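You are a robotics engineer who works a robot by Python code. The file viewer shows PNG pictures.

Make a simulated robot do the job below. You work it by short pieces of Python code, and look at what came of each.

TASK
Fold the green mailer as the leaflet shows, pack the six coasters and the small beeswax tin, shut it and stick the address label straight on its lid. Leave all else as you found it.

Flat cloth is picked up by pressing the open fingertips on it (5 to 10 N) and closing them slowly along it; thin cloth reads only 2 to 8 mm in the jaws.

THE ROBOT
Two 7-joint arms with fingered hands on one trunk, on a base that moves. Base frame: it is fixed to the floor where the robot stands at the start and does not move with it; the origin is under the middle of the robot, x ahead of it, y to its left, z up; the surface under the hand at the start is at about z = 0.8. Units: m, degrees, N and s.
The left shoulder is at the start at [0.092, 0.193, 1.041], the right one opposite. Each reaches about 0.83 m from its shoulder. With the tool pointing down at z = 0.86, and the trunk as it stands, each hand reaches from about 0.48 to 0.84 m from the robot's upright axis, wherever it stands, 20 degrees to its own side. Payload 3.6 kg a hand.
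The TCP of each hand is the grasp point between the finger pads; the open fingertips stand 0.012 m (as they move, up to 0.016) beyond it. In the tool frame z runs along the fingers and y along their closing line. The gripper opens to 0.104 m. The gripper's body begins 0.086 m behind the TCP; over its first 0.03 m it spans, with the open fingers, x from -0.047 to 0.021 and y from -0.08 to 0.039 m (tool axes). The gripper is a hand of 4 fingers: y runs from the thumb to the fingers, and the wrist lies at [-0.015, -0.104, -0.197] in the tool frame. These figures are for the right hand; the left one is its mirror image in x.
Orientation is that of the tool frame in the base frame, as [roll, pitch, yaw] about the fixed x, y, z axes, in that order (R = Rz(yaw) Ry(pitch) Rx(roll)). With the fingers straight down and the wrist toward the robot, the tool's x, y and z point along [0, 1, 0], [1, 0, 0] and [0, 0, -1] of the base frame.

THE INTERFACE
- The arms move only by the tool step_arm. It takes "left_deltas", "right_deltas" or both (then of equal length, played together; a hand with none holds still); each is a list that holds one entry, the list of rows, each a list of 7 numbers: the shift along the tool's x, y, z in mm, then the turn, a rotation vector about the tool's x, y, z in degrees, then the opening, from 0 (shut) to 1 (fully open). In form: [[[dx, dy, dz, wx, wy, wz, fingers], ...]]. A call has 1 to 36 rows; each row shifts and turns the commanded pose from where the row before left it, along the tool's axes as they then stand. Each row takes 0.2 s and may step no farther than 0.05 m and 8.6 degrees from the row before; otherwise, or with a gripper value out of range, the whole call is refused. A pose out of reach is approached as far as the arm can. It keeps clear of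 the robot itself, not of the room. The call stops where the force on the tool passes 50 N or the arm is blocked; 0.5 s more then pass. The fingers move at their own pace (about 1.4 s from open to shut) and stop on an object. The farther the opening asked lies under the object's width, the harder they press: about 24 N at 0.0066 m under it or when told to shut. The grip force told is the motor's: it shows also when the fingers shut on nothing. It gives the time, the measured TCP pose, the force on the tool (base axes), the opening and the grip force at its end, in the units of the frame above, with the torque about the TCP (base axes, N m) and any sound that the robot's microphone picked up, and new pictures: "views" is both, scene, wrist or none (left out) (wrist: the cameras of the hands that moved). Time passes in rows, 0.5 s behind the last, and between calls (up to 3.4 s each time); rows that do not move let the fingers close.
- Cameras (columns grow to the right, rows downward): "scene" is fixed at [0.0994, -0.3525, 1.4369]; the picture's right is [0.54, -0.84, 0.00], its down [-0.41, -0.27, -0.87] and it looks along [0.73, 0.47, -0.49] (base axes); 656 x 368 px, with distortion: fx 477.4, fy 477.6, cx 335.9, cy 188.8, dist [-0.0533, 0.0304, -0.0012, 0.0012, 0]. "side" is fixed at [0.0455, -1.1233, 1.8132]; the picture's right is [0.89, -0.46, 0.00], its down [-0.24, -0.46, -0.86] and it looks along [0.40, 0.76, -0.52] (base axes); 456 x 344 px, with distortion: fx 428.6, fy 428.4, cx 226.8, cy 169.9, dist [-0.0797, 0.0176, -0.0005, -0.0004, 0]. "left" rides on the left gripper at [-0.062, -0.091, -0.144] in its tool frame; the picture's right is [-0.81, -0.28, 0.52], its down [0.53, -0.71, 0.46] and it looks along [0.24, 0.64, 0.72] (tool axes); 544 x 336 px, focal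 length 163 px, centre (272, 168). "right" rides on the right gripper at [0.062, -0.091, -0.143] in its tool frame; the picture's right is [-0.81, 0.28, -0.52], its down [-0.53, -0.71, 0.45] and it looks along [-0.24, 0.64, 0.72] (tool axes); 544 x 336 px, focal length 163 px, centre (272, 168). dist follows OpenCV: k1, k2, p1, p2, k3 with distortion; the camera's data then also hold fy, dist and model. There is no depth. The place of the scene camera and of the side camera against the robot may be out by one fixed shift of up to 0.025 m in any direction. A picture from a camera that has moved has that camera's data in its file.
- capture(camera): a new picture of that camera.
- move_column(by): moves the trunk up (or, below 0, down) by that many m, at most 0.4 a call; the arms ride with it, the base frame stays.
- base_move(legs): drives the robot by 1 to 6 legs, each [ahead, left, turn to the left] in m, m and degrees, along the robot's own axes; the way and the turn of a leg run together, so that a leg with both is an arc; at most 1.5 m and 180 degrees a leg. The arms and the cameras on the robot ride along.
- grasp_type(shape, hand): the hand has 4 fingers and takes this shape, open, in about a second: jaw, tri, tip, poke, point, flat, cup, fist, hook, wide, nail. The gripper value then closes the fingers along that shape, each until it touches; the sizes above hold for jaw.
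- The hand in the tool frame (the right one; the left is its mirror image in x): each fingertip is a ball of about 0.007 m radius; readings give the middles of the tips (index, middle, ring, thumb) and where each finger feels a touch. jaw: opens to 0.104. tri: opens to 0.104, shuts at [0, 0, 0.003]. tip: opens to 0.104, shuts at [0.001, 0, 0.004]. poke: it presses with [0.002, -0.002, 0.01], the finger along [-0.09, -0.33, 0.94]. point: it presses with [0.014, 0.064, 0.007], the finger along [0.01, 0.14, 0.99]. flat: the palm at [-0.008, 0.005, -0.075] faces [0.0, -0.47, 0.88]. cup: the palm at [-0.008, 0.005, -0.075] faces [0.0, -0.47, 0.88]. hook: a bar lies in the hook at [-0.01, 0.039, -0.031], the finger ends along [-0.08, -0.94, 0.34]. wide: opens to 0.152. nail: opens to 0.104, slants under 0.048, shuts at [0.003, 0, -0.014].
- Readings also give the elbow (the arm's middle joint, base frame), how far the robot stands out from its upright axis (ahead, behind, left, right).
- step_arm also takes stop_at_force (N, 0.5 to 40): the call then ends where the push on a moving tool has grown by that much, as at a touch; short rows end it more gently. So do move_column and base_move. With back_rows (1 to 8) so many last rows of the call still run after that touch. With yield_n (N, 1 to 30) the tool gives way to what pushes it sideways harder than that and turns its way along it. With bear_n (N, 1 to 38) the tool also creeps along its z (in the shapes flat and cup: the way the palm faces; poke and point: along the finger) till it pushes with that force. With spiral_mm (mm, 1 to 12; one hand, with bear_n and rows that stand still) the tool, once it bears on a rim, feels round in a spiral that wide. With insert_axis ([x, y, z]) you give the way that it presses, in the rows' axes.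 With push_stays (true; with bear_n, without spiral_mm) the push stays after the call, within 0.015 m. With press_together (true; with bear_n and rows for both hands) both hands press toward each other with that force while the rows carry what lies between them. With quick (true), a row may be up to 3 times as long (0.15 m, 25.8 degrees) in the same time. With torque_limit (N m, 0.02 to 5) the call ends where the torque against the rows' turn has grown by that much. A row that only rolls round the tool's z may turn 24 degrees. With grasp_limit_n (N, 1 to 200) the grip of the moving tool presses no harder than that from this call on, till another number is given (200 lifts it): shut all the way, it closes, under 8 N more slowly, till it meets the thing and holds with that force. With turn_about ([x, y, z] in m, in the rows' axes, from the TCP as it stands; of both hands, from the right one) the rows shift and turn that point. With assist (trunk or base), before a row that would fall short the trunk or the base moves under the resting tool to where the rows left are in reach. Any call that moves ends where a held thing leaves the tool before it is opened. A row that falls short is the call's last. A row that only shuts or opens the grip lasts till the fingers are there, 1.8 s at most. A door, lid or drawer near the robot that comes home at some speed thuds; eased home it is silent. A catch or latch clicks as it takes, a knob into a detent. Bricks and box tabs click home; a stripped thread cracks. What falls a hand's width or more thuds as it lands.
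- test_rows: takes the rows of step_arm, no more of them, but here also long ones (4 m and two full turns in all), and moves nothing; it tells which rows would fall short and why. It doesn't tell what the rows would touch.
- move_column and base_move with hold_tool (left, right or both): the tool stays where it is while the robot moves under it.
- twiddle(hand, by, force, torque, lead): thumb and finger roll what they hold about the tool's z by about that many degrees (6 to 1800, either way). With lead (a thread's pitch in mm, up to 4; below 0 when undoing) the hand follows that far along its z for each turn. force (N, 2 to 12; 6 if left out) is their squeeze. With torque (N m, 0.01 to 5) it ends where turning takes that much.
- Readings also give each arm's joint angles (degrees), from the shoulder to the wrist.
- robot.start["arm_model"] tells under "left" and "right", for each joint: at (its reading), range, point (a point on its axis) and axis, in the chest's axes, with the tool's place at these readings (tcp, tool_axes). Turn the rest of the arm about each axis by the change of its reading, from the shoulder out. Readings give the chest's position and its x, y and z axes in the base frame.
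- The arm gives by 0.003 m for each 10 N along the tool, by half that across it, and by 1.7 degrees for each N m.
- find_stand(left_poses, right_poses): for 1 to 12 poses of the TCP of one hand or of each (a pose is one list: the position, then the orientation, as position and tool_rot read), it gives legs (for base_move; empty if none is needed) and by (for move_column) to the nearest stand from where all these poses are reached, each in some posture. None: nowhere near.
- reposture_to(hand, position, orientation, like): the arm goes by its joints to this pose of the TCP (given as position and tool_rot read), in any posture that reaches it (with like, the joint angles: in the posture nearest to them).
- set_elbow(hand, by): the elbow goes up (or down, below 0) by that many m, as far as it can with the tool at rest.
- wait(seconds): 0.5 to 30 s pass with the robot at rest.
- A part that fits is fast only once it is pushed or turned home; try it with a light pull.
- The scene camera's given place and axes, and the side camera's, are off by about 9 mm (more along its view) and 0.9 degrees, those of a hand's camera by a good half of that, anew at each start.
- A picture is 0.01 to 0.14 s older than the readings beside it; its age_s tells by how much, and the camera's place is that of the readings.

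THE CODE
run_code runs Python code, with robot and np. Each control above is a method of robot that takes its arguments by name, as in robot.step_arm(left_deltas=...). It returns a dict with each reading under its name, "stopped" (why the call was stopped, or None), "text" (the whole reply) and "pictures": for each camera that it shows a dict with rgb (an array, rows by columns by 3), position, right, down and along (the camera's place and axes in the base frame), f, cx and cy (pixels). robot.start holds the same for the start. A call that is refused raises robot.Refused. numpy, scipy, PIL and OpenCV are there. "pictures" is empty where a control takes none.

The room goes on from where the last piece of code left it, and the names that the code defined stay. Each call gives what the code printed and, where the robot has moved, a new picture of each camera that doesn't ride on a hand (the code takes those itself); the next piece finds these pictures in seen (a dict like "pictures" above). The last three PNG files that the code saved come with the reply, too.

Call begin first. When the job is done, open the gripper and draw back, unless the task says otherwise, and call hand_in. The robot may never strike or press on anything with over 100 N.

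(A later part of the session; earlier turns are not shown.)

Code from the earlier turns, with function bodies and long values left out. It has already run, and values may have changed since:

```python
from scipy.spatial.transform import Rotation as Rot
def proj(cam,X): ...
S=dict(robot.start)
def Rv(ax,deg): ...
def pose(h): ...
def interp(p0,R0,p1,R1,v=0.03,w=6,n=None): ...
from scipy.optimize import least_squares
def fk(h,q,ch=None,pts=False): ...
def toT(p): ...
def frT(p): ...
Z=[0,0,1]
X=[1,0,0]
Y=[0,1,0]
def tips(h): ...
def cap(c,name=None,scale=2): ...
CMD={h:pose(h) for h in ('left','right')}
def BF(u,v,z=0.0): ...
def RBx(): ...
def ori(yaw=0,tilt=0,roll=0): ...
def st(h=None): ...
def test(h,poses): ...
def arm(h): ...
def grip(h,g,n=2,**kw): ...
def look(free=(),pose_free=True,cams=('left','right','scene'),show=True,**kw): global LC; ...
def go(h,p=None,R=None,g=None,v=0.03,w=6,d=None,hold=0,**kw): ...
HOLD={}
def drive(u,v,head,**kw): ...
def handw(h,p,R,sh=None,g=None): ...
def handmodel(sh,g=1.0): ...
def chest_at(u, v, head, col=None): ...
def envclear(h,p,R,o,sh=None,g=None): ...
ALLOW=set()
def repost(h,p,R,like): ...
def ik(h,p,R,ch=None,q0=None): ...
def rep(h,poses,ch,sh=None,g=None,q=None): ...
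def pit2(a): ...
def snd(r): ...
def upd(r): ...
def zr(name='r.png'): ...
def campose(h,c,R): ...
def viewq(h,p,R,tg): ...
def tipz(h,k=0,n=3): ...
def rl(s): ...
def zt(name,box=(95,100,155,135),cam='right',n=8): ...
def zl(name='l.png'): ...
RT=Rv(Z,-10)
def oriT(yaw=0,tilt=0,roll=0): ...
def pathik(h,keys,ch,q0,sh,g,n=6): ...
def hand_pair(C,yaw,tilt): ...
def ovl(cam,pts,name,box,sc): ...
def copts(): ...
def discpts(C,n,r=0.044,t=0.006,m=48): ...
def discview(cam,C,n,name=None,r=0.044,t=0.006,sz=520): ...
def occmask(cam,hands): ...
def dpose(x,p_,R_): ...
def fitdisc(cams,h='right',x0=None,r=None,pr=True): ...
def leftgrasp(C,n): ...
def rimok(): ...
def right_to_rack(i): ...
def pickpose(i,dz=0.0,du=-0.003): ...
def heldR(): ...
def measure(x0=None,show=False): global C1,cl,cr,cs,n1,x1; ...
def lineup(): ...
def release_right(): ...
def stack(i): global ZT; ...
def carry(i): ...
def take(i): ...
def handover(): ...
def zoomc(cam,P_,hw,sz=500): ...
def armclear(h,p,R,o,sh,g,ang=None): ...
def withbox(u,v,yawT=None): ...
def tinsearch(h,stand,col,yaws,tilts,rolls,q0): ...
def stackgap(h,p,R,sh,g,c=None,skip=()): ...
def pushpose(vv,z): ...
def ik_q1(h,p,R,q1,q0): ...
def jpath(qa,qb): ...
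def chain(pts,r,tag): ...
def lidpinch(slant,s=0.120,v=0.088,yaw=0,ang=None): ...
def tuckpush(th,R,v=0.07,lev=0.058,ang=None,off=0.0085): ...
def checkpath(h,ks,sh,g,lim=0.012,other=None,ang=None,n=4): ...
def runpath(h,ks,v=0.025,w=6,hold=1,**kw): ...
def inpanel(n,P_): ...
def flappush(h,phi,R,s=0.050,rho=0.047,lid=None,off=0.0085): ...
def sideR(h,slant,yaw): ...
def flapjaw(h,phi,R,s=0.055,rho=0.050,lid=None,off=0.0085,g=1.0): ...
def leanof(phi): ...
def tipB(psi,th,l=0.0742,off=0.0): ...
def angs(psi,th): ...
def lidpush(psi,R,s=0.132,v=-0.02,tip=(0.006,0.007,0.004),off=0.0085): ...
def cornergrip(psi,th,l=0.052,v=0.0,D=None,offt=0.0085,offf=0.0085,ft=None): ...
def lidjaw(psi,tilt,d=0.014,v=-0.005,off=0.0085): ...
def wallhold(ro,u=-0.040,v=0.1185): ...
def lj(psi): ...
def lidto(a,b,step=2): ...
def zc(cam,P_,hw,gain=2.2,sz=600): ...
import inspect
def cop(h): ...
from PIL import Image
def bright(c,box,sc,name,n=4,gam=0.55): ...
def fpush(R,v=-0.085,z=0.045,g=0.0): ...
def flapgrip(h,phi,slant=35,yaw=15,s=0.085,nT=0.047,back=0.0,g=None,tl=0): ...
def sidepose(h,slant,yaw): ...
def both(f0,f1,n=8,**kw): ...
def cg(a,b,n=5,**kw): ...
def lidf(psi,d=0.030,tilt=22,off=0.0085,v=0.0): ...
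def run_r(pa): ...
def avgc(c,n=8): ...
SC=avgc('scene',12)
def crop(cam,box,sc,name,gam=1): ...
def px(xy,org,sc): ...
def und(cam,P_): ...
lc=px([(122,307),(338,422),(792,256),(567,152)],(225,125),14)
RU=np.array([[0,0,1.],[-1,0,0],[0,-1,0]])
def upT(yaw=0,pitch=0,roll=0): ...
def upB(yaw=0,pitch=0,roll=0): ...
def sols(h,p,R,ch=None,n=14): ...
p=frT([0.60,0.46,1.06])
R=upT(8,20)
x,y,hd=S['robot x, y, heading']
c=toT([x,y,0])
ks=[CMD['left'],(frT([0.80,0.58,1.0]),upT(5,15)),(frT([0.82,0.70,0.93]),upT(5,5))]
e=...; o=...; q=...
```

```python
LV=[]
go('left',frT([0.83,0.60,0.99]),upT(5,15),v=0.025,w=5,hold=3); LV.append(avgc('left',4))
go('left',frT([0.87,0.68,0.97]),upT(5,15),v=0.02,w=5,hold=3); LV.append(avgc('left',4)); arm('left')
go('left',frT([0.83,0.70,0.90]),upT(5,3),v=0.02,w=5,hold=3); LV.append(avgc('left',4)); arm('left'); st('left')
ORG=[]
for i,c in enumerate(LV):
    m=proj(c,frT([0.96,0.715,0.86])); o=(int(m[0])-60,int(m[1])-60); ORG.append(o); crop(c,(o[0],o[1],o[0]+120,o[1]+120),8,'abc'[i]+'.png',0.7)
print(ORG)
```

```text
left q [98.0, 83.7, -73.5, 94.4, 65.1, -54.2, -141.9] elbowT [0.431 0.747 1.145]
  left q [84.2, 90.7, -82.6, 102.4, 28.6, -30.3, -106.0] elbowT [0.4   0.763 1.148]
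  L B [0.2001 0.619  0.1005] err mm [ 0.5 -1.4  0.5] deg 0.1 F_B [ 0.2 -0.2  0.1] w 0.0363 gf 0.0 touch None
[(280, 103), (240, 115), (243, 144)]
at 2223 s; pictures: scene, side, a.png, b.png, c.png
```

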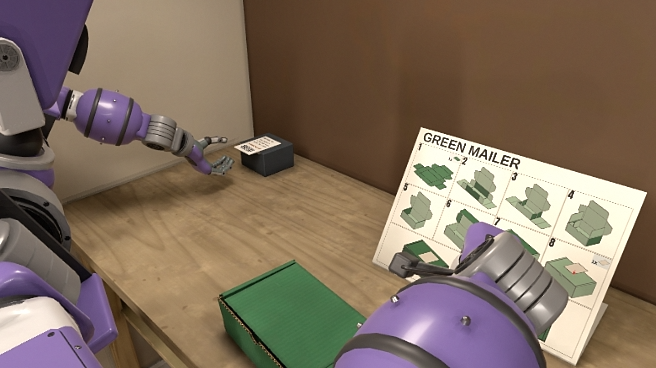

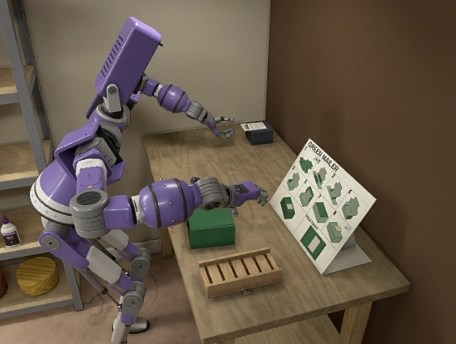

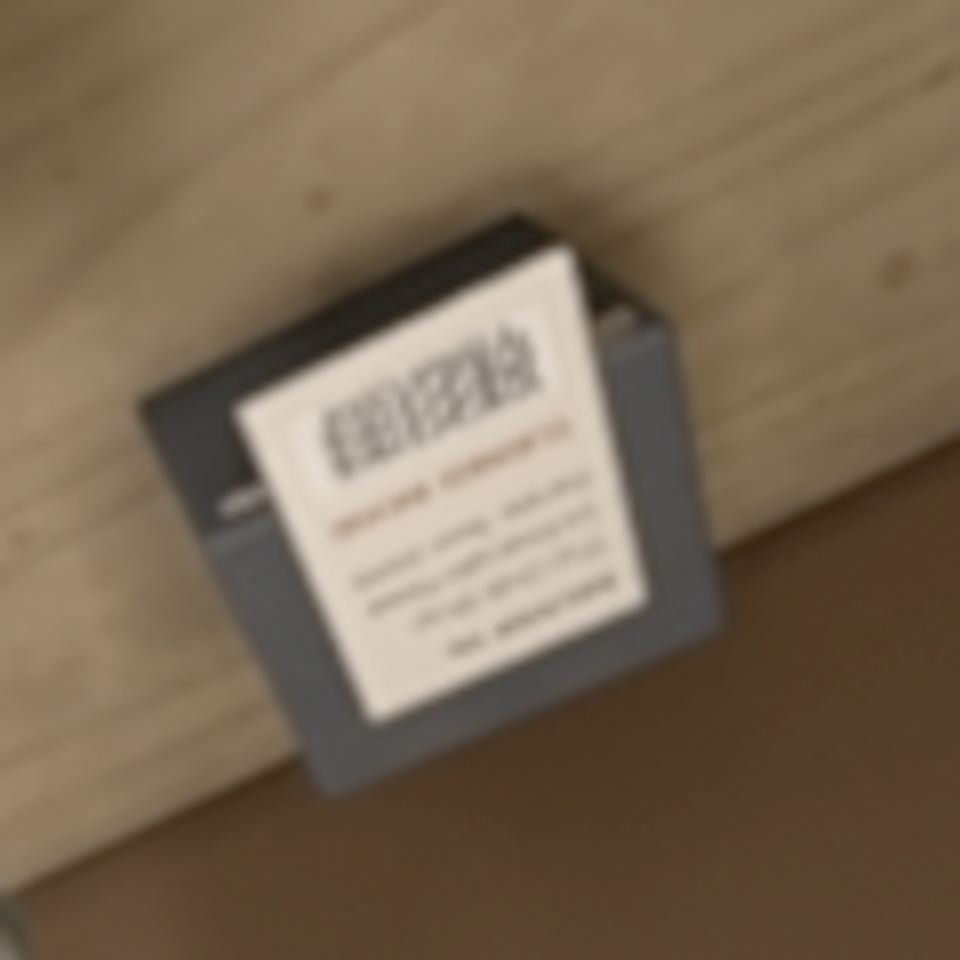

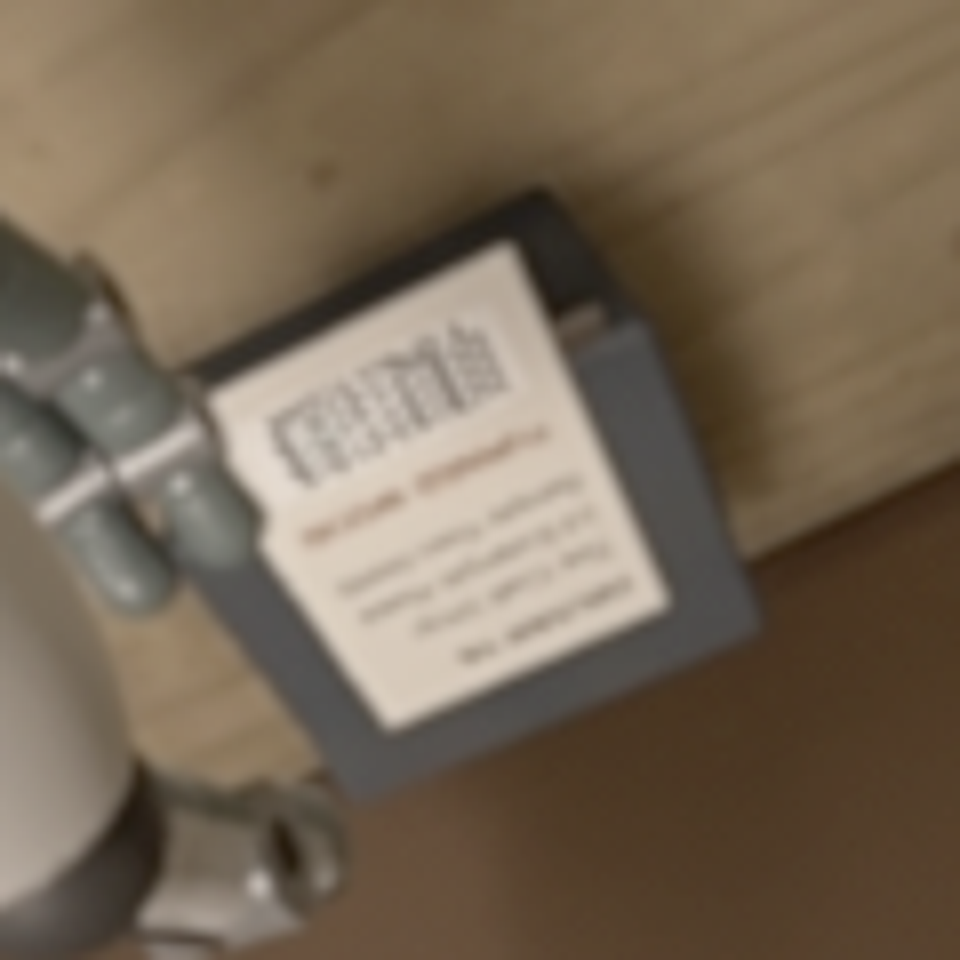

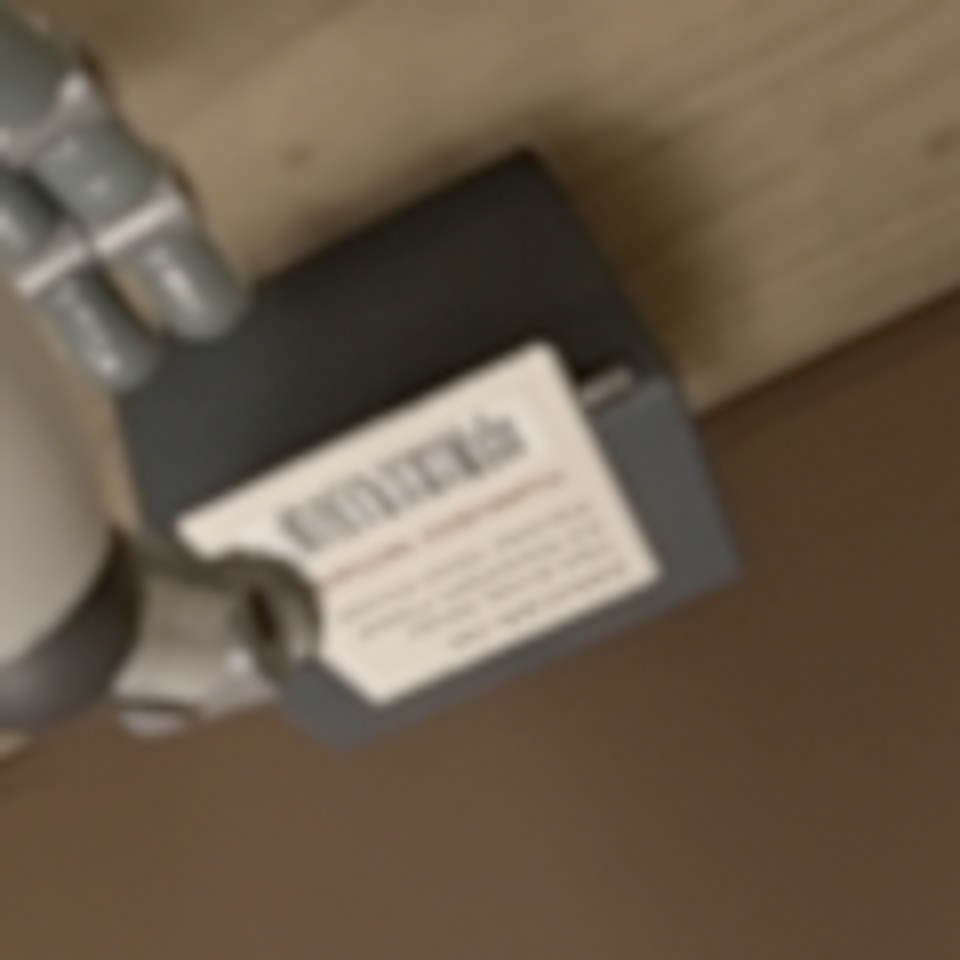

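```python
obs={'NL':[(568,243),(510,238),(548,340)],'NR':[(232,406),(208,393),(176,522)],'FR':[(372,726),(390,733),(380,705)],'FL':[(648,602),(670,602),(662,575)],'tFL':[(668,325),(645,318),(668,378)],'tBL':[(722,622),(762,628),(742,572)],'tBR':[(335,800),(362,803),(342,748)],'bFL':[(520,212),(543,188),(528,148)],'rodL':[(632,315),(602,313),(628,378)]}
def tri3(cs,ps):
    s=least_squares(lambda P_:np.concatenate([proj(c,P_)-q for c,q in zip(cs,ps)]),frT([0.95,0.7,0.86])); return s.x,np.abs(s.fun).max()
LB={}
for k,o in obs.items():
    ps=[px(q,g,8) for q,g in zip(o,ORG)]; P_,e=tri3(LV,ps); LB[k]=P_; ex=''
    if k in ('NL','NR','FR','FL'):
        P2,e2=tri3(LV+[SC],ps+[lc[['NL','NR','FR','FL'].index(k)]]); ex=(toT(P2),round(e2,1))
    print(k,toT(P_),round(e,1),ex)
print(np.linalg.norm(LB['NL']-LB['FL']),np.linalg.norm(LB['NR']-LB['FR']),np.linalg.norm(LB['NL']-LB['NR']),np.linalg.norm(LB['FL']-LB['FR']))
A,t=handmodel('jaw',0.0)
for tg in ('index','middle','ring','thumb'):
    m=t==tg; print(tg,(A[m]*1000).round(0)[::2].tolist())
```

```text
NL [0.8908 0.7459 0.8754] 0.1 (array([0.8909, 0.7459, 0.8753]), np.float64(0.1))
NR [0.8889 0.6704 0.8728] 3.3 (array([0.8883, 0.6706, 0.8735]), np.float64(3.3))
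FR [1.0035 0.6611 0.8773] 0.4 (array([1.0013, 0.6616, 0.8784]), np.float64(0.6))
FL [1.0058 0.739  0.8777] 0.2 (array([1.0045, 0.7389, 0.8782]), np.float64(0.4))
tFL [0.9261 0.7623 0.8741] 0.4 
tBL [1.0301 0.7561 0.8763] 0.3 
tBR [1.0273 0.6411 0.8747] 0.3 
bFL [0.9269 0.7619 0.8051] 0.2 
rodL [0.919  0.7553 0.874 ] 0.3 
0.11516013889268652 0.11502405849128446 0.07562454958637768 0.07792139330736135
index [[8.0, 33.0, -74.0, 8.0], [8.0, 33.0, -64.0, 8.0], [7.0, 33.0, -53.0, 8.0], [7.0, 33.0, -42.0, 8.0], [6.0, 33.0, -32.0, 8.0], [6.0, 30.0, -28.0, 8.0], [6.0, 24.0, -20.0, 8.0], [6.0, 18.0, -13.0, 8.0], [6.0, 15.0, -9.0, 8.0], [6.0, 10.0, -1.0, 8.0]]
middle [[-11.0, 34.0, -74.0, 8.0], [-11.0, 35.0, -64.0, 8.0], [-11.0, 38.0, -53.0, 8.0], [-11.0, 40.0, -42.0, 8.0], [-11.0, 41.0, -32.0, 8.0], [-11.0, 37.0, -28.0, 8.0], [-11.0, 30.0, -20.0, 8.0], [-11.0, 21.0, -12.0, 8.0], [-11.0, 17.0, -8.0, 8.0], [-11.0, 11.0, 0.0, 8.0]]
ring [[-29.0, 28.0, -74.0, 8.0], [-29.0, 29.0, -64.0, 8.0], [-28.0, 30.0, -53.0, 8.0], [-28.0, 32.0, -42.0, 8.0], [-28.0, 33.0, -32.0, 8.0], [-28.0, 29.0, -28.0, 8.0], [-28.0, 22.0, -20.0, 8.0], [-28.0, 15.0, -12.0, 8.0], [-28.0, 12.0, -8.0, 8.0], [-28.0, 7.0, 0.0, 8.0]]
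thumb [[0.0, -25.0, -48.0, 8.0], [0.0, -20.0, -38.0, 8.0], [0.0, -16.0, -28.0, 8.0], [0.0, -11.0, -18.0, 8.0], [0.0, -9.0, -13.0, 8.0], [0.0, -7.0, 2.0, 8.0]]
at 2223 s; pictures: none, as the robot has not moved
```

```python
ALLOW.add('block') if isinstance(ALLOW,set) else ALLOW.append('block')
RL=upT(-3,1); Ne=frT([0.890,0.7085,0.8745]); fw=RT@Rv(Z,-3)@np.array([1,0,0.])
pg=Ne+fw*(0.013-0.0035)
for d in (-0.04,-0.02,0):
    q,e,o=ik('left',pg+fw*d,RL); print(q.round(0),e)
print(test('left',interp(*CMD['left'],pg-fw*0.03,RL,0.01,3)+interp(pg-fw*0.03,RL,pg,RL,0.005)))
go('left',pg-fw*0.028,RL,v=0.01,w=3,hold=3); st('left'); arm('left')
c=avgc('left',4); SC2=avgc('scene',6)
def mark(cam,P_,box,sc,name,gam=0.7):
    from PIL import ImageDraw
    A=(255*(cam['rgb']/255.)**gam).astype(np.uint8); im=Image.fromarray(A).crop(box).resize(((box[2]-box[0])*sc,(box[3]-box[1])*sc),Image.BICUBIC); dr=ImageDraw.Draw(im)
    for q in np.atleast_2d(proj(cam,np.array(P_))):
        x,y=(q-box[:2]+0.5)*sc-0.5; dr.ellipse([x-3,y-3,x+3,y+3],fill=(255,0,255))
    im.save(name)
pts=[LB[k] for k in ('NL','NR','FR','FL')]+list(tips('left'))
mark(c,pts,(220,120,360,260),7,'a.png'); mark(SC2,pts,(200,120,300,190),11,'b.png')
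```

```text
[  93.   86.  -96.   89.   31.  -14. -113.] 0.0008929374969102225
[  94.   83.  -95.   84.   39.  -13. -122.] 0.0008416254054484421
[  94.   79.  -94.   79.   49.  -13. -131.] 0.0007929271939562038
every row is in reach
  L B [0.2404 0.6352 0.0731] err mm [ 0.9  0.  -1.4] deg 0.2 F_B [ 0.5 -0.2 -0.2] w 0.0363 gf 0.0 touch None
  left q [83.9, 83.9, -84.6, 85.9, 38.1, -14.1, -121.8] elbowT [0.429 0.748 1.123]
at 2225 s; pictures: scene, side, a.png, b.png
```

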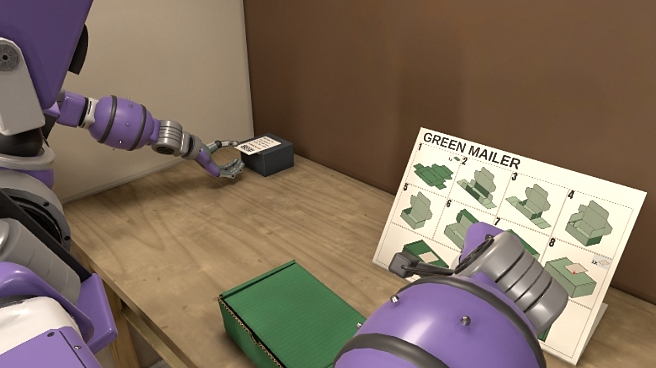

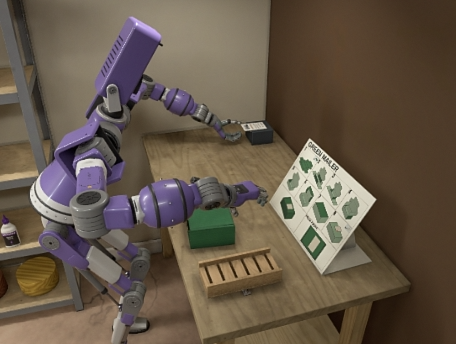

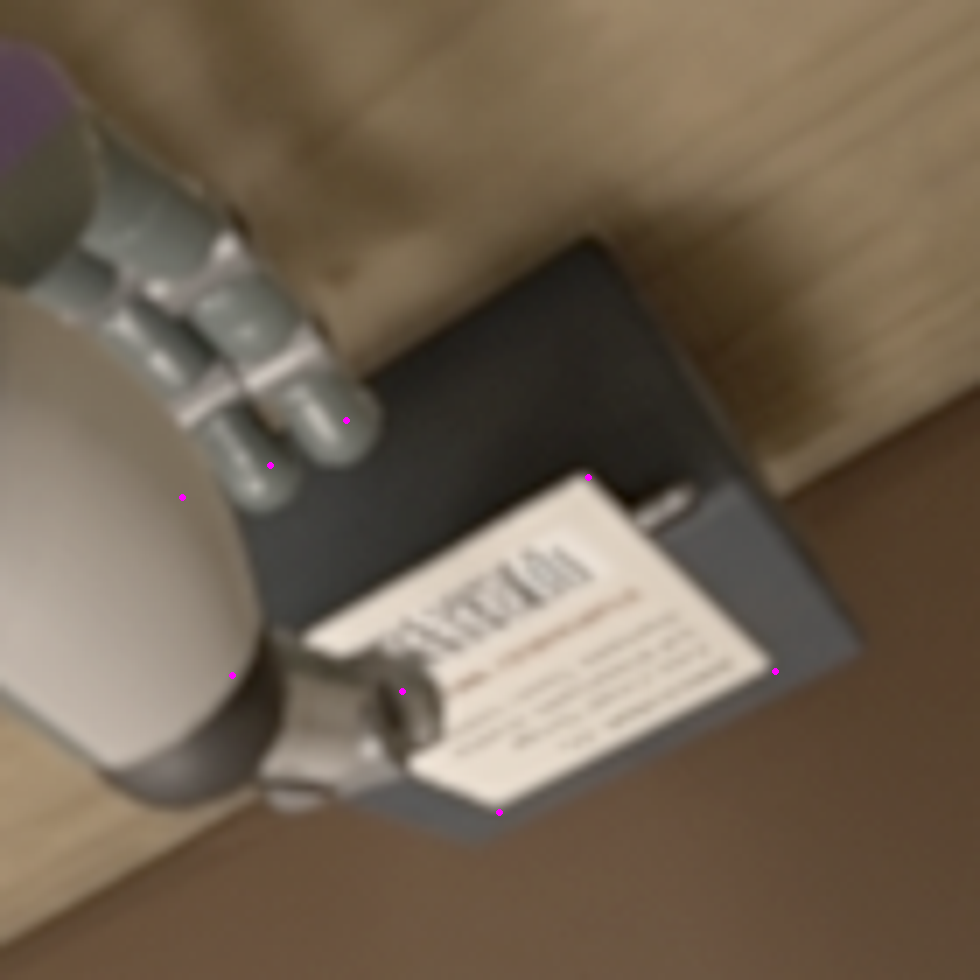

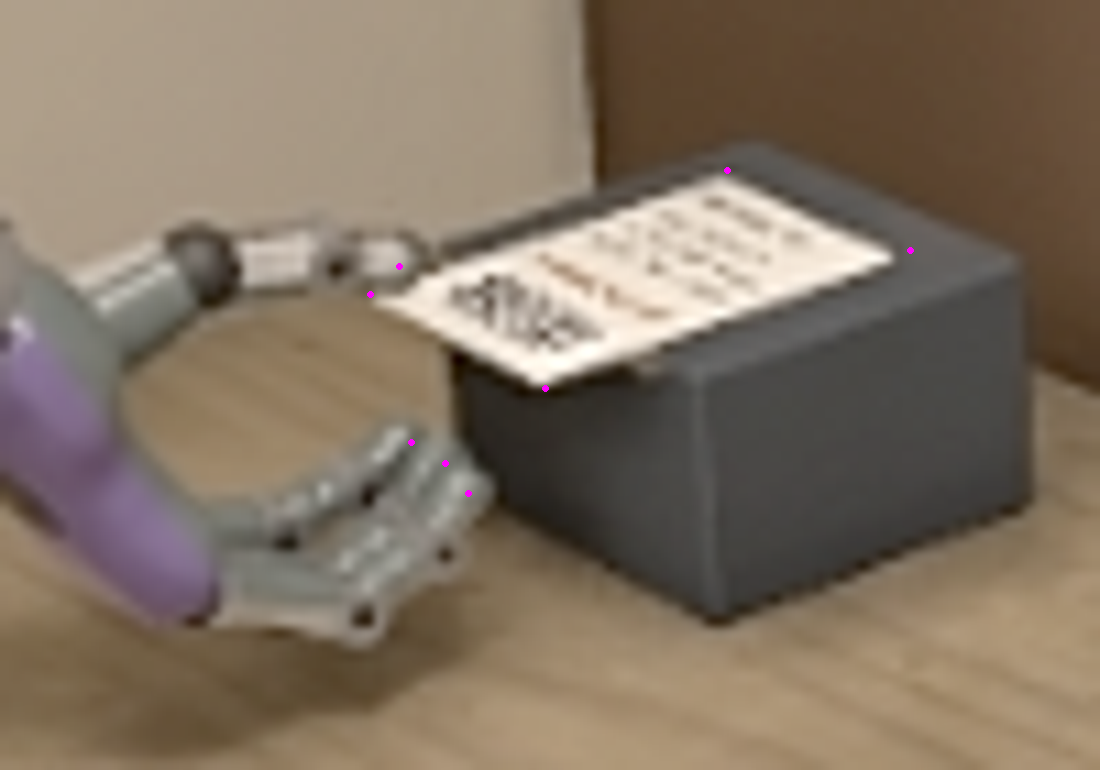

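```python
go('left',pg+[0,0,0.001],RL,v=0.004,hold=2); st('left'); print([toT(t) for t in tips('left')])
grip('left',0.15,3); st('left'); print([toT(t) for t in tips('left')])
c=avgc('left',3); SC2=avgc('scene',4); pts=[LB[k] for k in ('NL','NR','FR','FL')]+list(tips('left'))
mark(c,pts,(220,120,360,260),7,'a.png'); mark(SC2,pts,(200,120,300,190),11,'b.png')
```

```text
L B [0.2671 0.6354 0.076 ] err mm [-0.4 -2.   0.5] deg 0.2 F_B [ 0.6 -0.3 -0.5] w 0.0363 gf 0.1 touch None
[array([0.9033, 0.7109, 0.8509]), array([0.9018, 0.6943, 0.8508]), array([0.8964, 0.6777, 0.8497]), array([0.9021, 0.706 , 0.9019])]
  L B [0.2671 0.6353 0.076 ] err mm [-0.4 -2.1  0.5] deg 0.2 F_B [ 0.   0.  -0.2] w 0.0156 gf 0.1 touch None
[array([0.9031, 0.7116, 0.8607]), array([0.902 , 0.6949, 0.861 ]), array([0.8973, 0.6777, 0.8608]), array([0.9022, 0.706 , 0.8922])]
at 2229 s; pictures: scene, side, a.png, b.png
```

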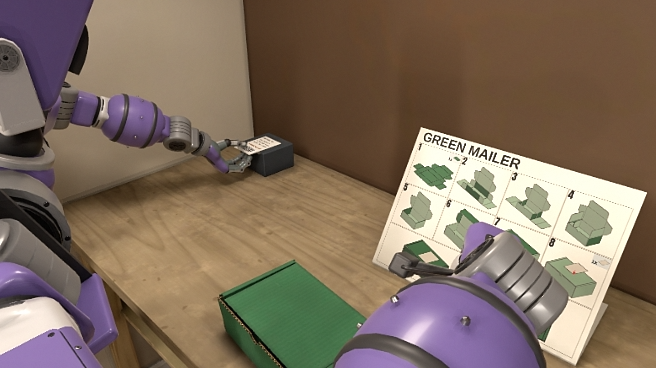

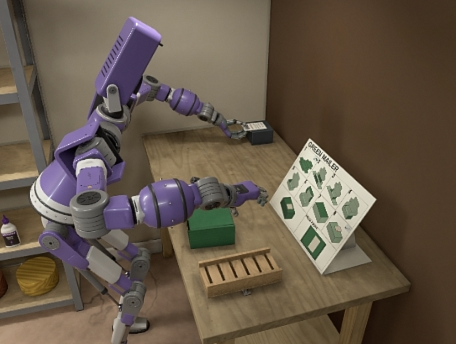

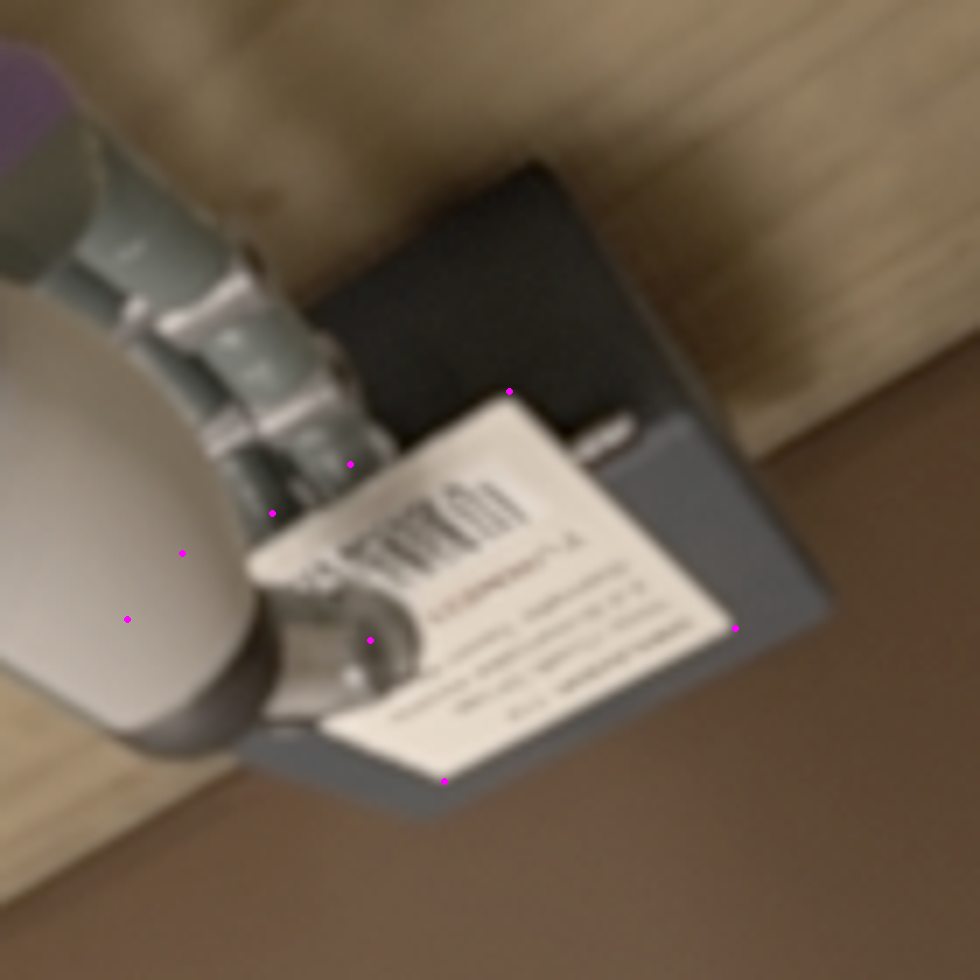

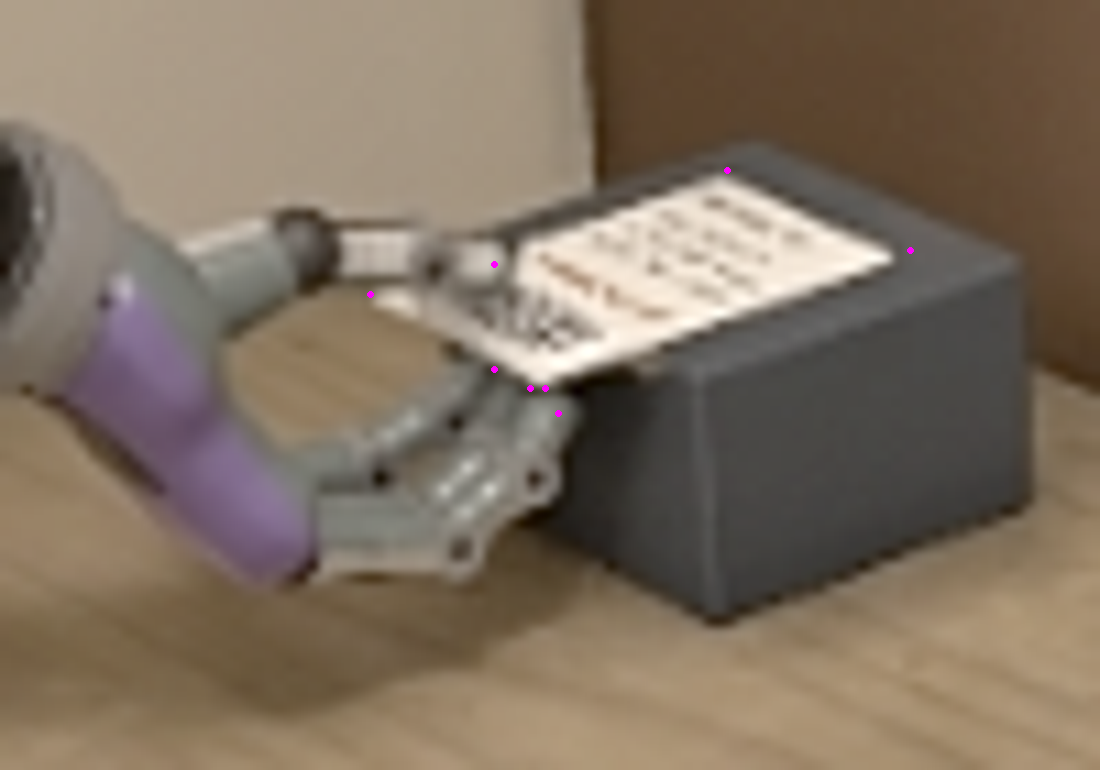

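```python
go('left',d=[0,0.0015,-0.001],v=0.002,hold=1)
grip('left',0.0,6,grasp_limit_n=7); st('left'); print(np.array(S['left_fingertips']),[toT(t) for t in tips('left')])
c=avgc('left',3); SC2=avgc('scene',4); pts=[LB[k] for k in ('NL','NR','FR','FL')]+list(tips('left'))
mark(c,pts,(220,120,360,260),7,'a.png'); mark(SC2,pts,(200,120,300,190),11,'b.png')
```

```text
L B [0.2664 0.6383 0.0747] err mm [-0.7 -0.5  0.2] deg 0.2 F_B [ 0.1 -0.   0. ] w 0.0001 gf 6.6 touch [[-0.0059, -0.0012, 0.004], [0.0112, -0.0028, 0.003], [0.0285, -0.0039, 0.0003], [0.0, -0.0033, 0.0027]]
[[-0.0061  0.0034  0.0042]
 [ 0.0108  0.0027  0.0036]
 [ 0.0275  0.0007  0.0015]
 [ 0.0006 -0.0083  0.0027]] [array([0.903 , 0.715 , 0.8712]), array([0.9015, 0.6981, 0.872 ]), array([0.8986, 0.6816, 0.8741]), array([0.9013, 0.7084, 0.883 ])]
at 2232 s; pictures: scene, side, a.png, b.png
```

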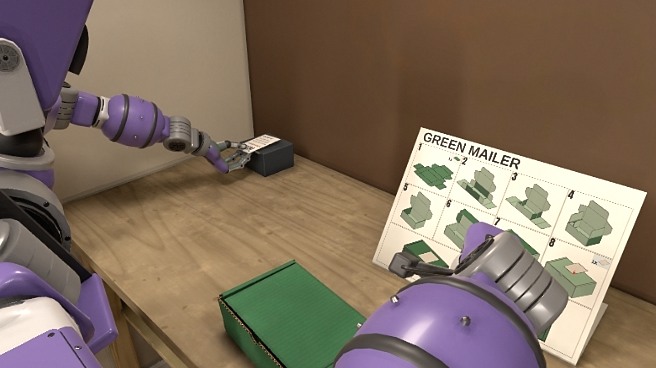

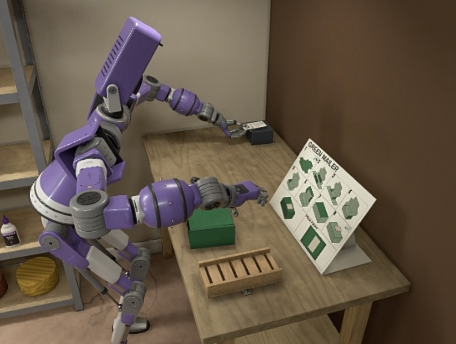

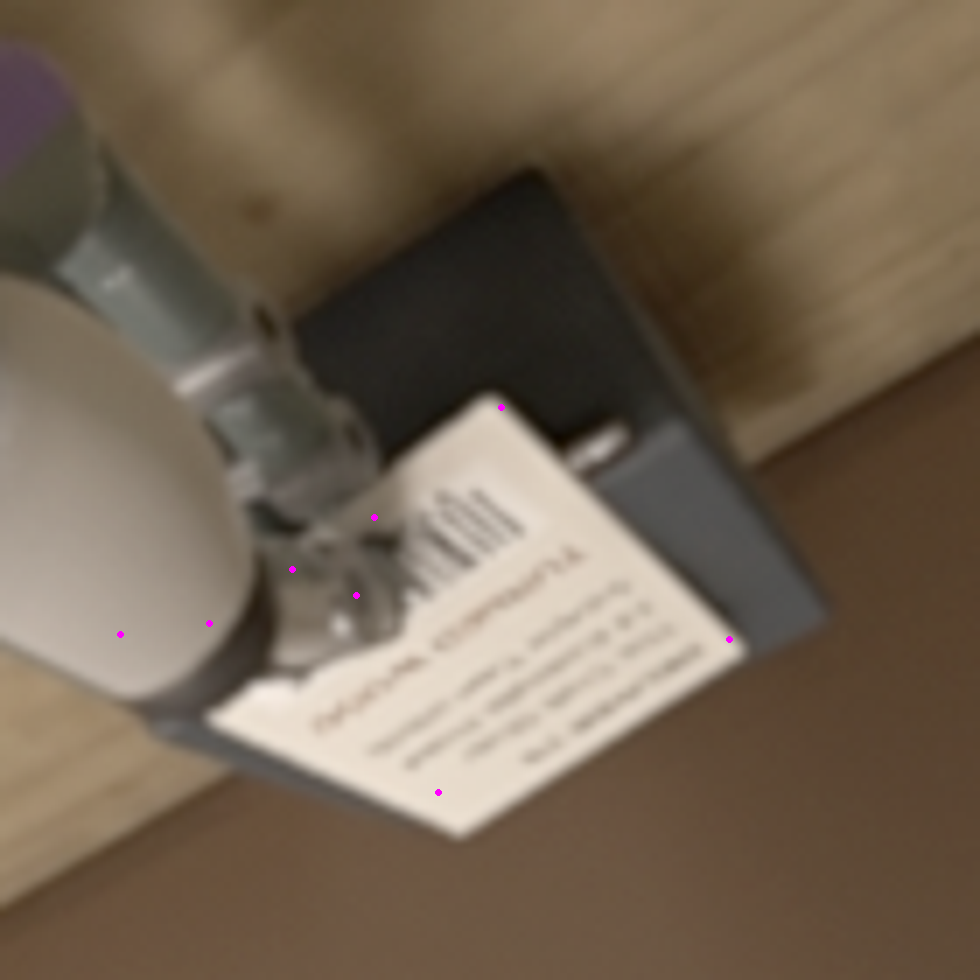

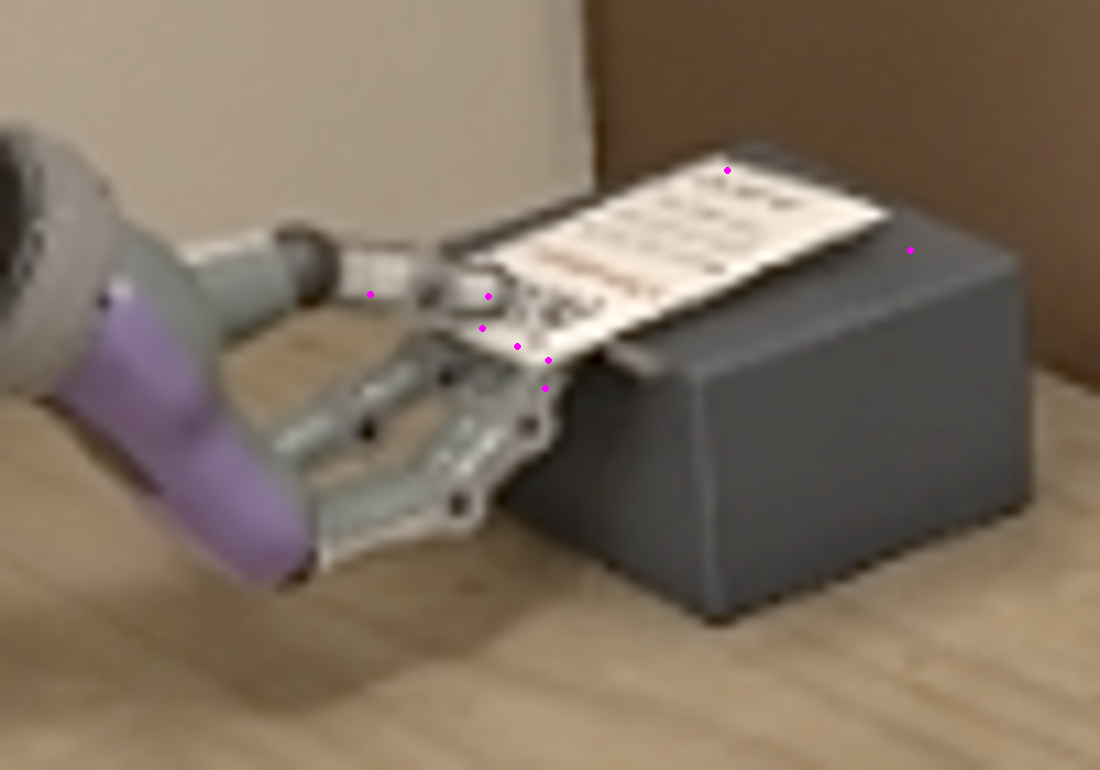

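```python
HOLD['left']=True
go('left',d=np.array([0,0,0.012])-fw*0.002,v=0.002,hold=2); st('left')
go('left',d=np.array([0,0,0.04])-fw*0.02,v=0.008,hold=1)
go('left',frT([0.80,0.60,0.98]),upT(-3,20),v=0.012,w=2.5,hold=3); st('left'); arm('left'); print(np.array(S['left_fingertips']))
c=avgc('left',5); SC2=avgc('scene',6); pH_,RH_=pose('left')
crop(c,(220,140,360,280),7,'a.png',0.7); m=proj(SC2,pH_+RH_@[0,0,0.04]); o2=(int(m[0])-45,int(m[1])-35); print(o2); crop(SC2,(o2[0],o2[1],o2[0]+90,o2[1]+70),12,'b.png',0.7)
```

```text
L B [0.2656 0.6373 0.0863] err mm [ 0.5 -1.4 -0.2] deg 0.2 F_B [0.  0.6 0.3] w 0.0001 gf 7.1 touch [[-0.0052, -0.0017, 0.0038], [0.0116, -0.003, 0.003], [0.0275, -0.0052, -0.0001], [-0.0001, -0.0029, 0.0032]]
  L B [0.1848 0.5173 0.1803] err mm [ 1.9 -0.   0.3] deg 0.1 F_B [-0.2 -0.4  0.3] w 0.0001 gf 6.6 touch [[-0.0071, -0.001, 0.0033], [0.0094, -0.004, 0.0026], [0.0271, -0.0055, 0.0003], [0.0, -0.0029, 0.0025]]
  left q [105.5, 88.8, -78.6, 114.6, 67.0, -62.7, -136.7] elbowT [0.41  0.758 1.158]
[[-0.0059  0.0041  0.0043]
 [ 0.0112  0.0027  0.0029]
 [ 0.0286 -0.0015 -0.0003]
 [-0.0011 -0.0081  0.0023]]
(203, 100)
at 2239 s; pictures: scene, side, a.png, b.png
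```

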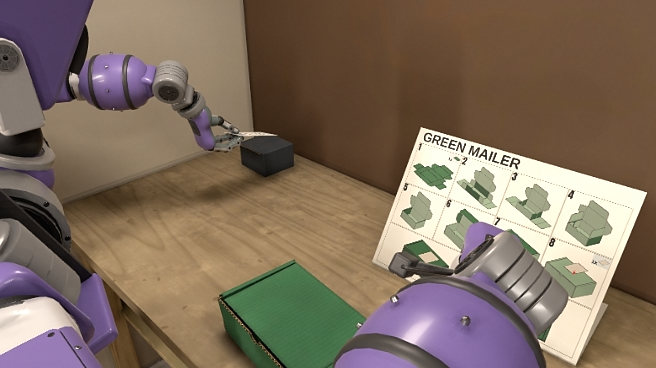

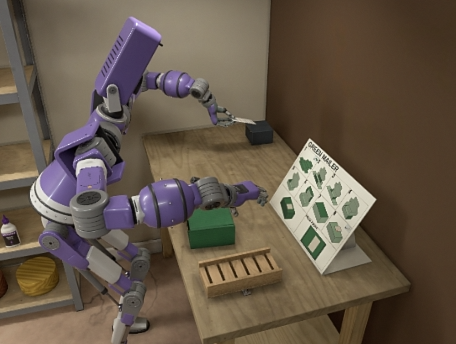

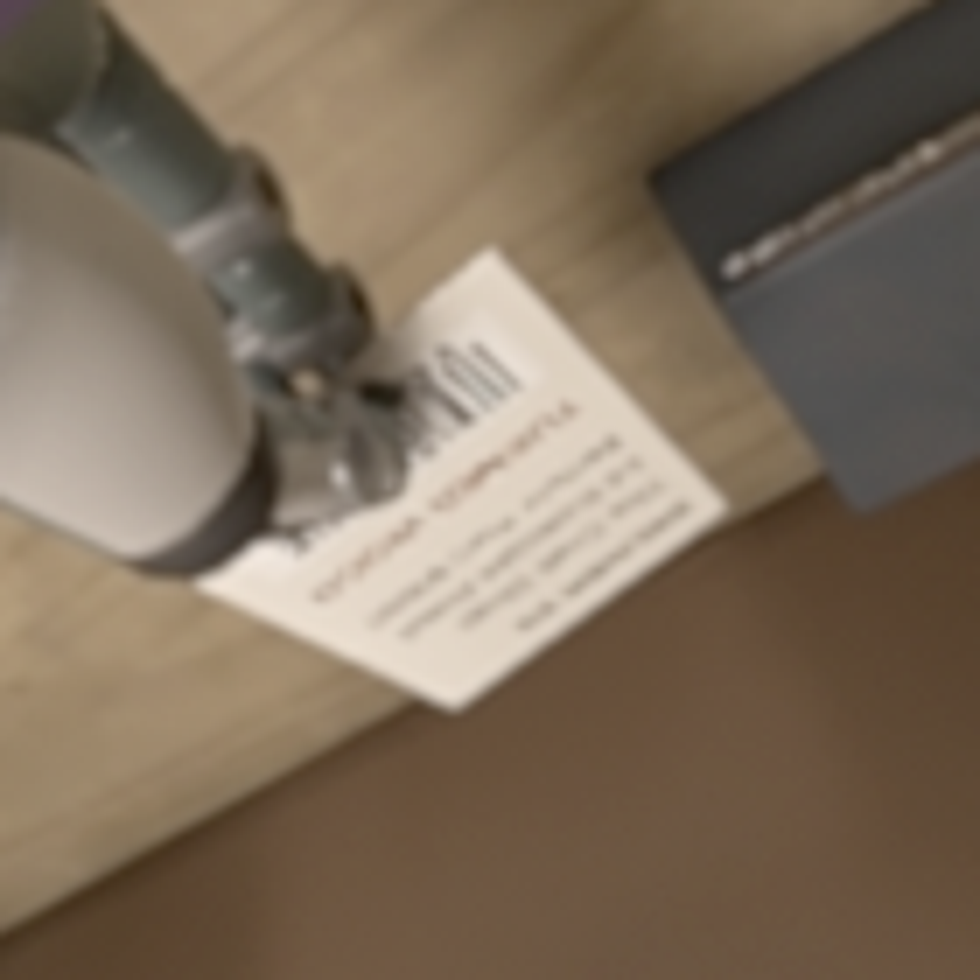

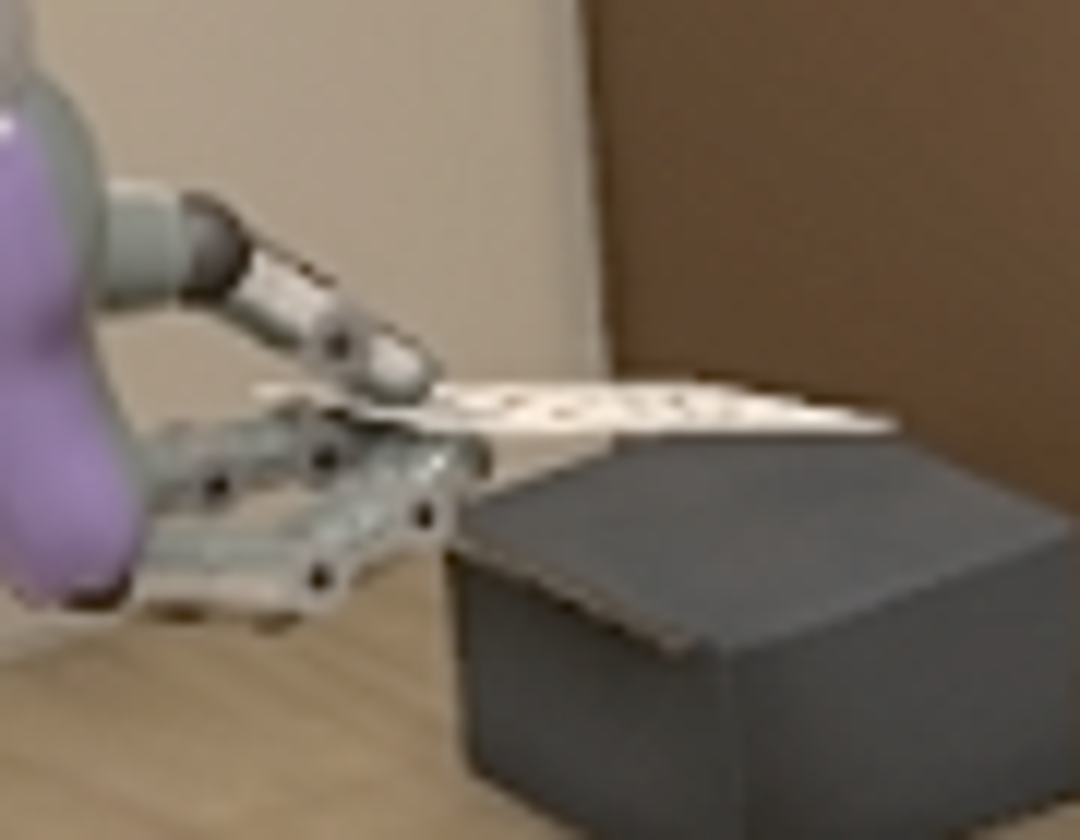

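```python
LL,LW=0.115,0.076
def labcorn(p,R): return np.array([[-LL/2,LW/2,0],[-LL/2,-LW/2,0],[LL/2,-LW/2,0],[LL/2,LW/2,0]])@R.T+p   # NL NR FR FL
def labfit(obs,p0,R0,extra=None):
    def f(x):
        C=labcorn(p0+x[:3]/1000,Rot.from_rotvec(np.radians(x[3:])).as_matrix()@R0)
        return np.concatenate([proj(cm,C[i])-q for cm,i,q in obs]+([extra(C)] if extra else []))
    s=least_squares(f,np.zeros(6)); print('res',s.fun.round(1)); return p0+s.x[:3]/1000,Rot.from_rotvec(np.radians(s.x[3:])).as_matrix()@R0
R0=RH_@RU.T; p0=pH_+R0@[0.048,0,0]
ob=[(c,0,px((495,245),(220,140),7)),(c,2,px((455,715),(220,140),7)),(c,3,px((730,507),(220,140),7)),(SC2,0,px((250,388),o2,12)),(SC2,2,px((905,426),o2,12)),(SC2,3,px((720,382),o2,12))]
pl,Rl=labfit(ob,p0,R0)
def inhand(pl,Rl):
    p,R=pose('left'); a=R.T@(pl-p); B=R.T@Rl; print('centre in tool',(a*1000).round(1),'ypr rel',Rot.from_matrix(RU@B).as_euler('ZYX',degrees=True).round(1)); return a,B
aL,BLb=inhand(pl,Rl)
for st_ in ((0.0,0.165,-16),(0.0,0.05,-16),(-0.03,0.05,-16),(0.03,0.0,-10),(0.0,0.0,-5),(0.0,0.08,-25)):
    ch=chest_at(*st_); print(st_)
    for P_,R in ((BF(-0.04,-0.02,0.125),upB(0,28,-6)),(BF(-0.05,-0.02,0.105),upB(0,48,-6)),(BF(-0.09,-0.02,0.12),upB(0,48,-6))):
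        q,e,o=ik('left',P_,R,ch,np.array([97,16,-79,113,44,-101,-95.])); print('   L',q.round(0),round(e,1),toT(o[3]).round(2))
    q,e,o=ik('right',BF(0.045,-0.03,0.09),ori(35,20,20),ch,np.array([100,50,-80,90,60,-60,50.])); print('   R',q.round(0),round(e,1),toT(o[3]).round(2))
```

```text
res [ 0.2 -0.   0.1 -0.5 -0.6  0.6  0.2  0.2  0.8 -0.6 -1.3  0.1]
centre in tool [ 1.8 -6.3 46.8] ypr rel [-1.7 -5.6 -9.8]
(0.0, 0.165, -16)
   L [103.  20. -82. 113.  52. -93. -89.] 0.0 [0.39 0.4  1.08]
   L [106.  18. -81.  99.  74. -93. -97.] 0.0 [0.4  0.38 1.09]
   L [106.  19. -80. 109.  75. -96. -90.] 0.0 [0.4  0.39 1.09]
   R [101.  43. -88.  92.  79. -20.  18.] 0.0 [ 0.27 -0.25  1.08]
(0.0, 0.05, -16)
   L [105.  42. -84. 127.  55. -86. -94.] 0.0 [0.35 0.4  1.1 ]
   L [ 107.   39.  -82.  113.   77.  -89. -103.] 0.0 [0.36 0.38 1.11]
   L [105.  41. -79. 123.  78. -93. -97.] 0.0 [0.36 0.39 1.1 ]
   R [100.  28. -89.  91.  49. -26.  50.] 0.0 [ 0.31 -0.3   1.07]
(-0.03, 0.05, -16)
   L [  99.   41.  -77.  120.   54.  -87. -101.] 0.0 [0.32 0.39 1.08]
   L [ 106.   37.  -81.  106.   78.  -89. -109.] 0.0 [0.34 0.37 1.1 ]
   L [ 106.   40.  -79.  116.   78.  -92. -102.] 0.0 [0.33 0.38 1.11]
   R [101.  24. -87.  82.  60. -24.  38.] 0.0 [ 0.29 -0.28  1.07]
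(0.03, 0.0, -10)
   L [100.  45. -80. 132.  54. -87. -99.] 0.0 [0.33 0.39 1.08]
   L [ 105.   41.  -81.  119.   77.  -90. -106.] 0.0 [0.35 0.37 1.1 ]
   L [ 103.   43.  -77.  128.   78.  -94. -100.] 0.0 [0.34 0.39 1.1 ]
   R [ 97.  31. -86. 101.  31. -34.  68.] 0.0 [ 0.36 -0.33  1.05]
(0.0, 0.0, -5)
   L [  92.   35.  -69.  121.   52.  -91. -111.] 0.0 [0.29 0.37 1.04]
   L [ 103.   31.  -78.  107.   76.  -92. -114.] 0.0 [0.32 0.36 1.09]
   L [ 105.   35.  -77.  117.   78.  -94. -108.] 0.0 [0.31 0.37 1.1 ]
   R [ 99.  36. -88.  98.  33. -31.  68.] 0.0 [ 0.35 -0.32  1.07]
(0.0, 0.08, -25)
   L [105.  49. -85. 131.  55. -88. -87.] 0.0 [0.39 0.4  1.11]
   L [107.  46. -83. 118.  78. -88. -97.] 0.0 [0.4  0.39 1.11]
   L [108.  48. -82. 127.  79. -90. -90.] 0.0 [0.39 0.39 1.12]
   R [101.  19. -88.  82.  66. -24.  31.] 0.0 [ 0.28 -0.27  1.06]
at 2239 s; pictures: none, as the robot has not moved
```

```python
drive(0.17,0.22,-24.6); drive(-0.01,0.10,-17); st('left'); print(np.array(S['left_fingertips']))
print(toT(pose('left')[0]),toT(pose('right')[0])); arm('left'); arm('right')
def labpose(u_far,v,h_far,alpha,yaw=0,roll=0):
    # label frame: far edge middle at box (u_far,v,h_far), pitched far end down by alpha
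    Rl=RBx()@Rv(Z,yaw)@Rv(Y,alpha)@Rv(X,roll); pl=BF(u_far,v,h_far)-Rl@[LL/2,0,0]; R=Rl@BLb.T
    return pl-R@aL,R
ks=[CMD['left'],labpose(0.058,0.06,0.17,18),labpose(0.058,-0.02,0.135,20)]
print(checkpath('left',ks,'jaw',0.0,lim=0.02,other=handw('right',*pose('right'))))
```

```text
robot T [0.1655 0.219 ] -24.7
robot T [-0.0064  0.1035] -17.0
  L B [-0.0359  0.3725  0.1807] err mm [-1.4  0.4  0.3] deg 0.2 F_B [-0.4 -0.1  1. ] w 0.0001 gf 7.1 touch [[-0.0069, -0.0011, 0.0045], [0.0099, -0.0035, 0.0033], [0.0269, -0.0058, 0.0002], [-0.0002, -0.0026, 0.0025]]
[[-0.0063  0.004   0.0045]
 [ 0.0103  0.0028  0.0028]
 [ 0.0281  0.0004 -0.0003]
 [-0.0006 -0.008   0.003 ]]
[0.5642 0.4849 0.9807] [ 0.4755 -0.2604  1.0389]
  left q [105.4, 89.0, -78.6, 114.8, 67.0, -62.7, -136.7] elbowT [0.16  0.586 1.157]
  right q [142.3, 83.6, -111.7, 102.9, 125.7, -39.5, -23.1] elbowT [ 0.062 -0.41   1.171]
    every row is in reach
True
at 2243 s; pictures: scene, side
```

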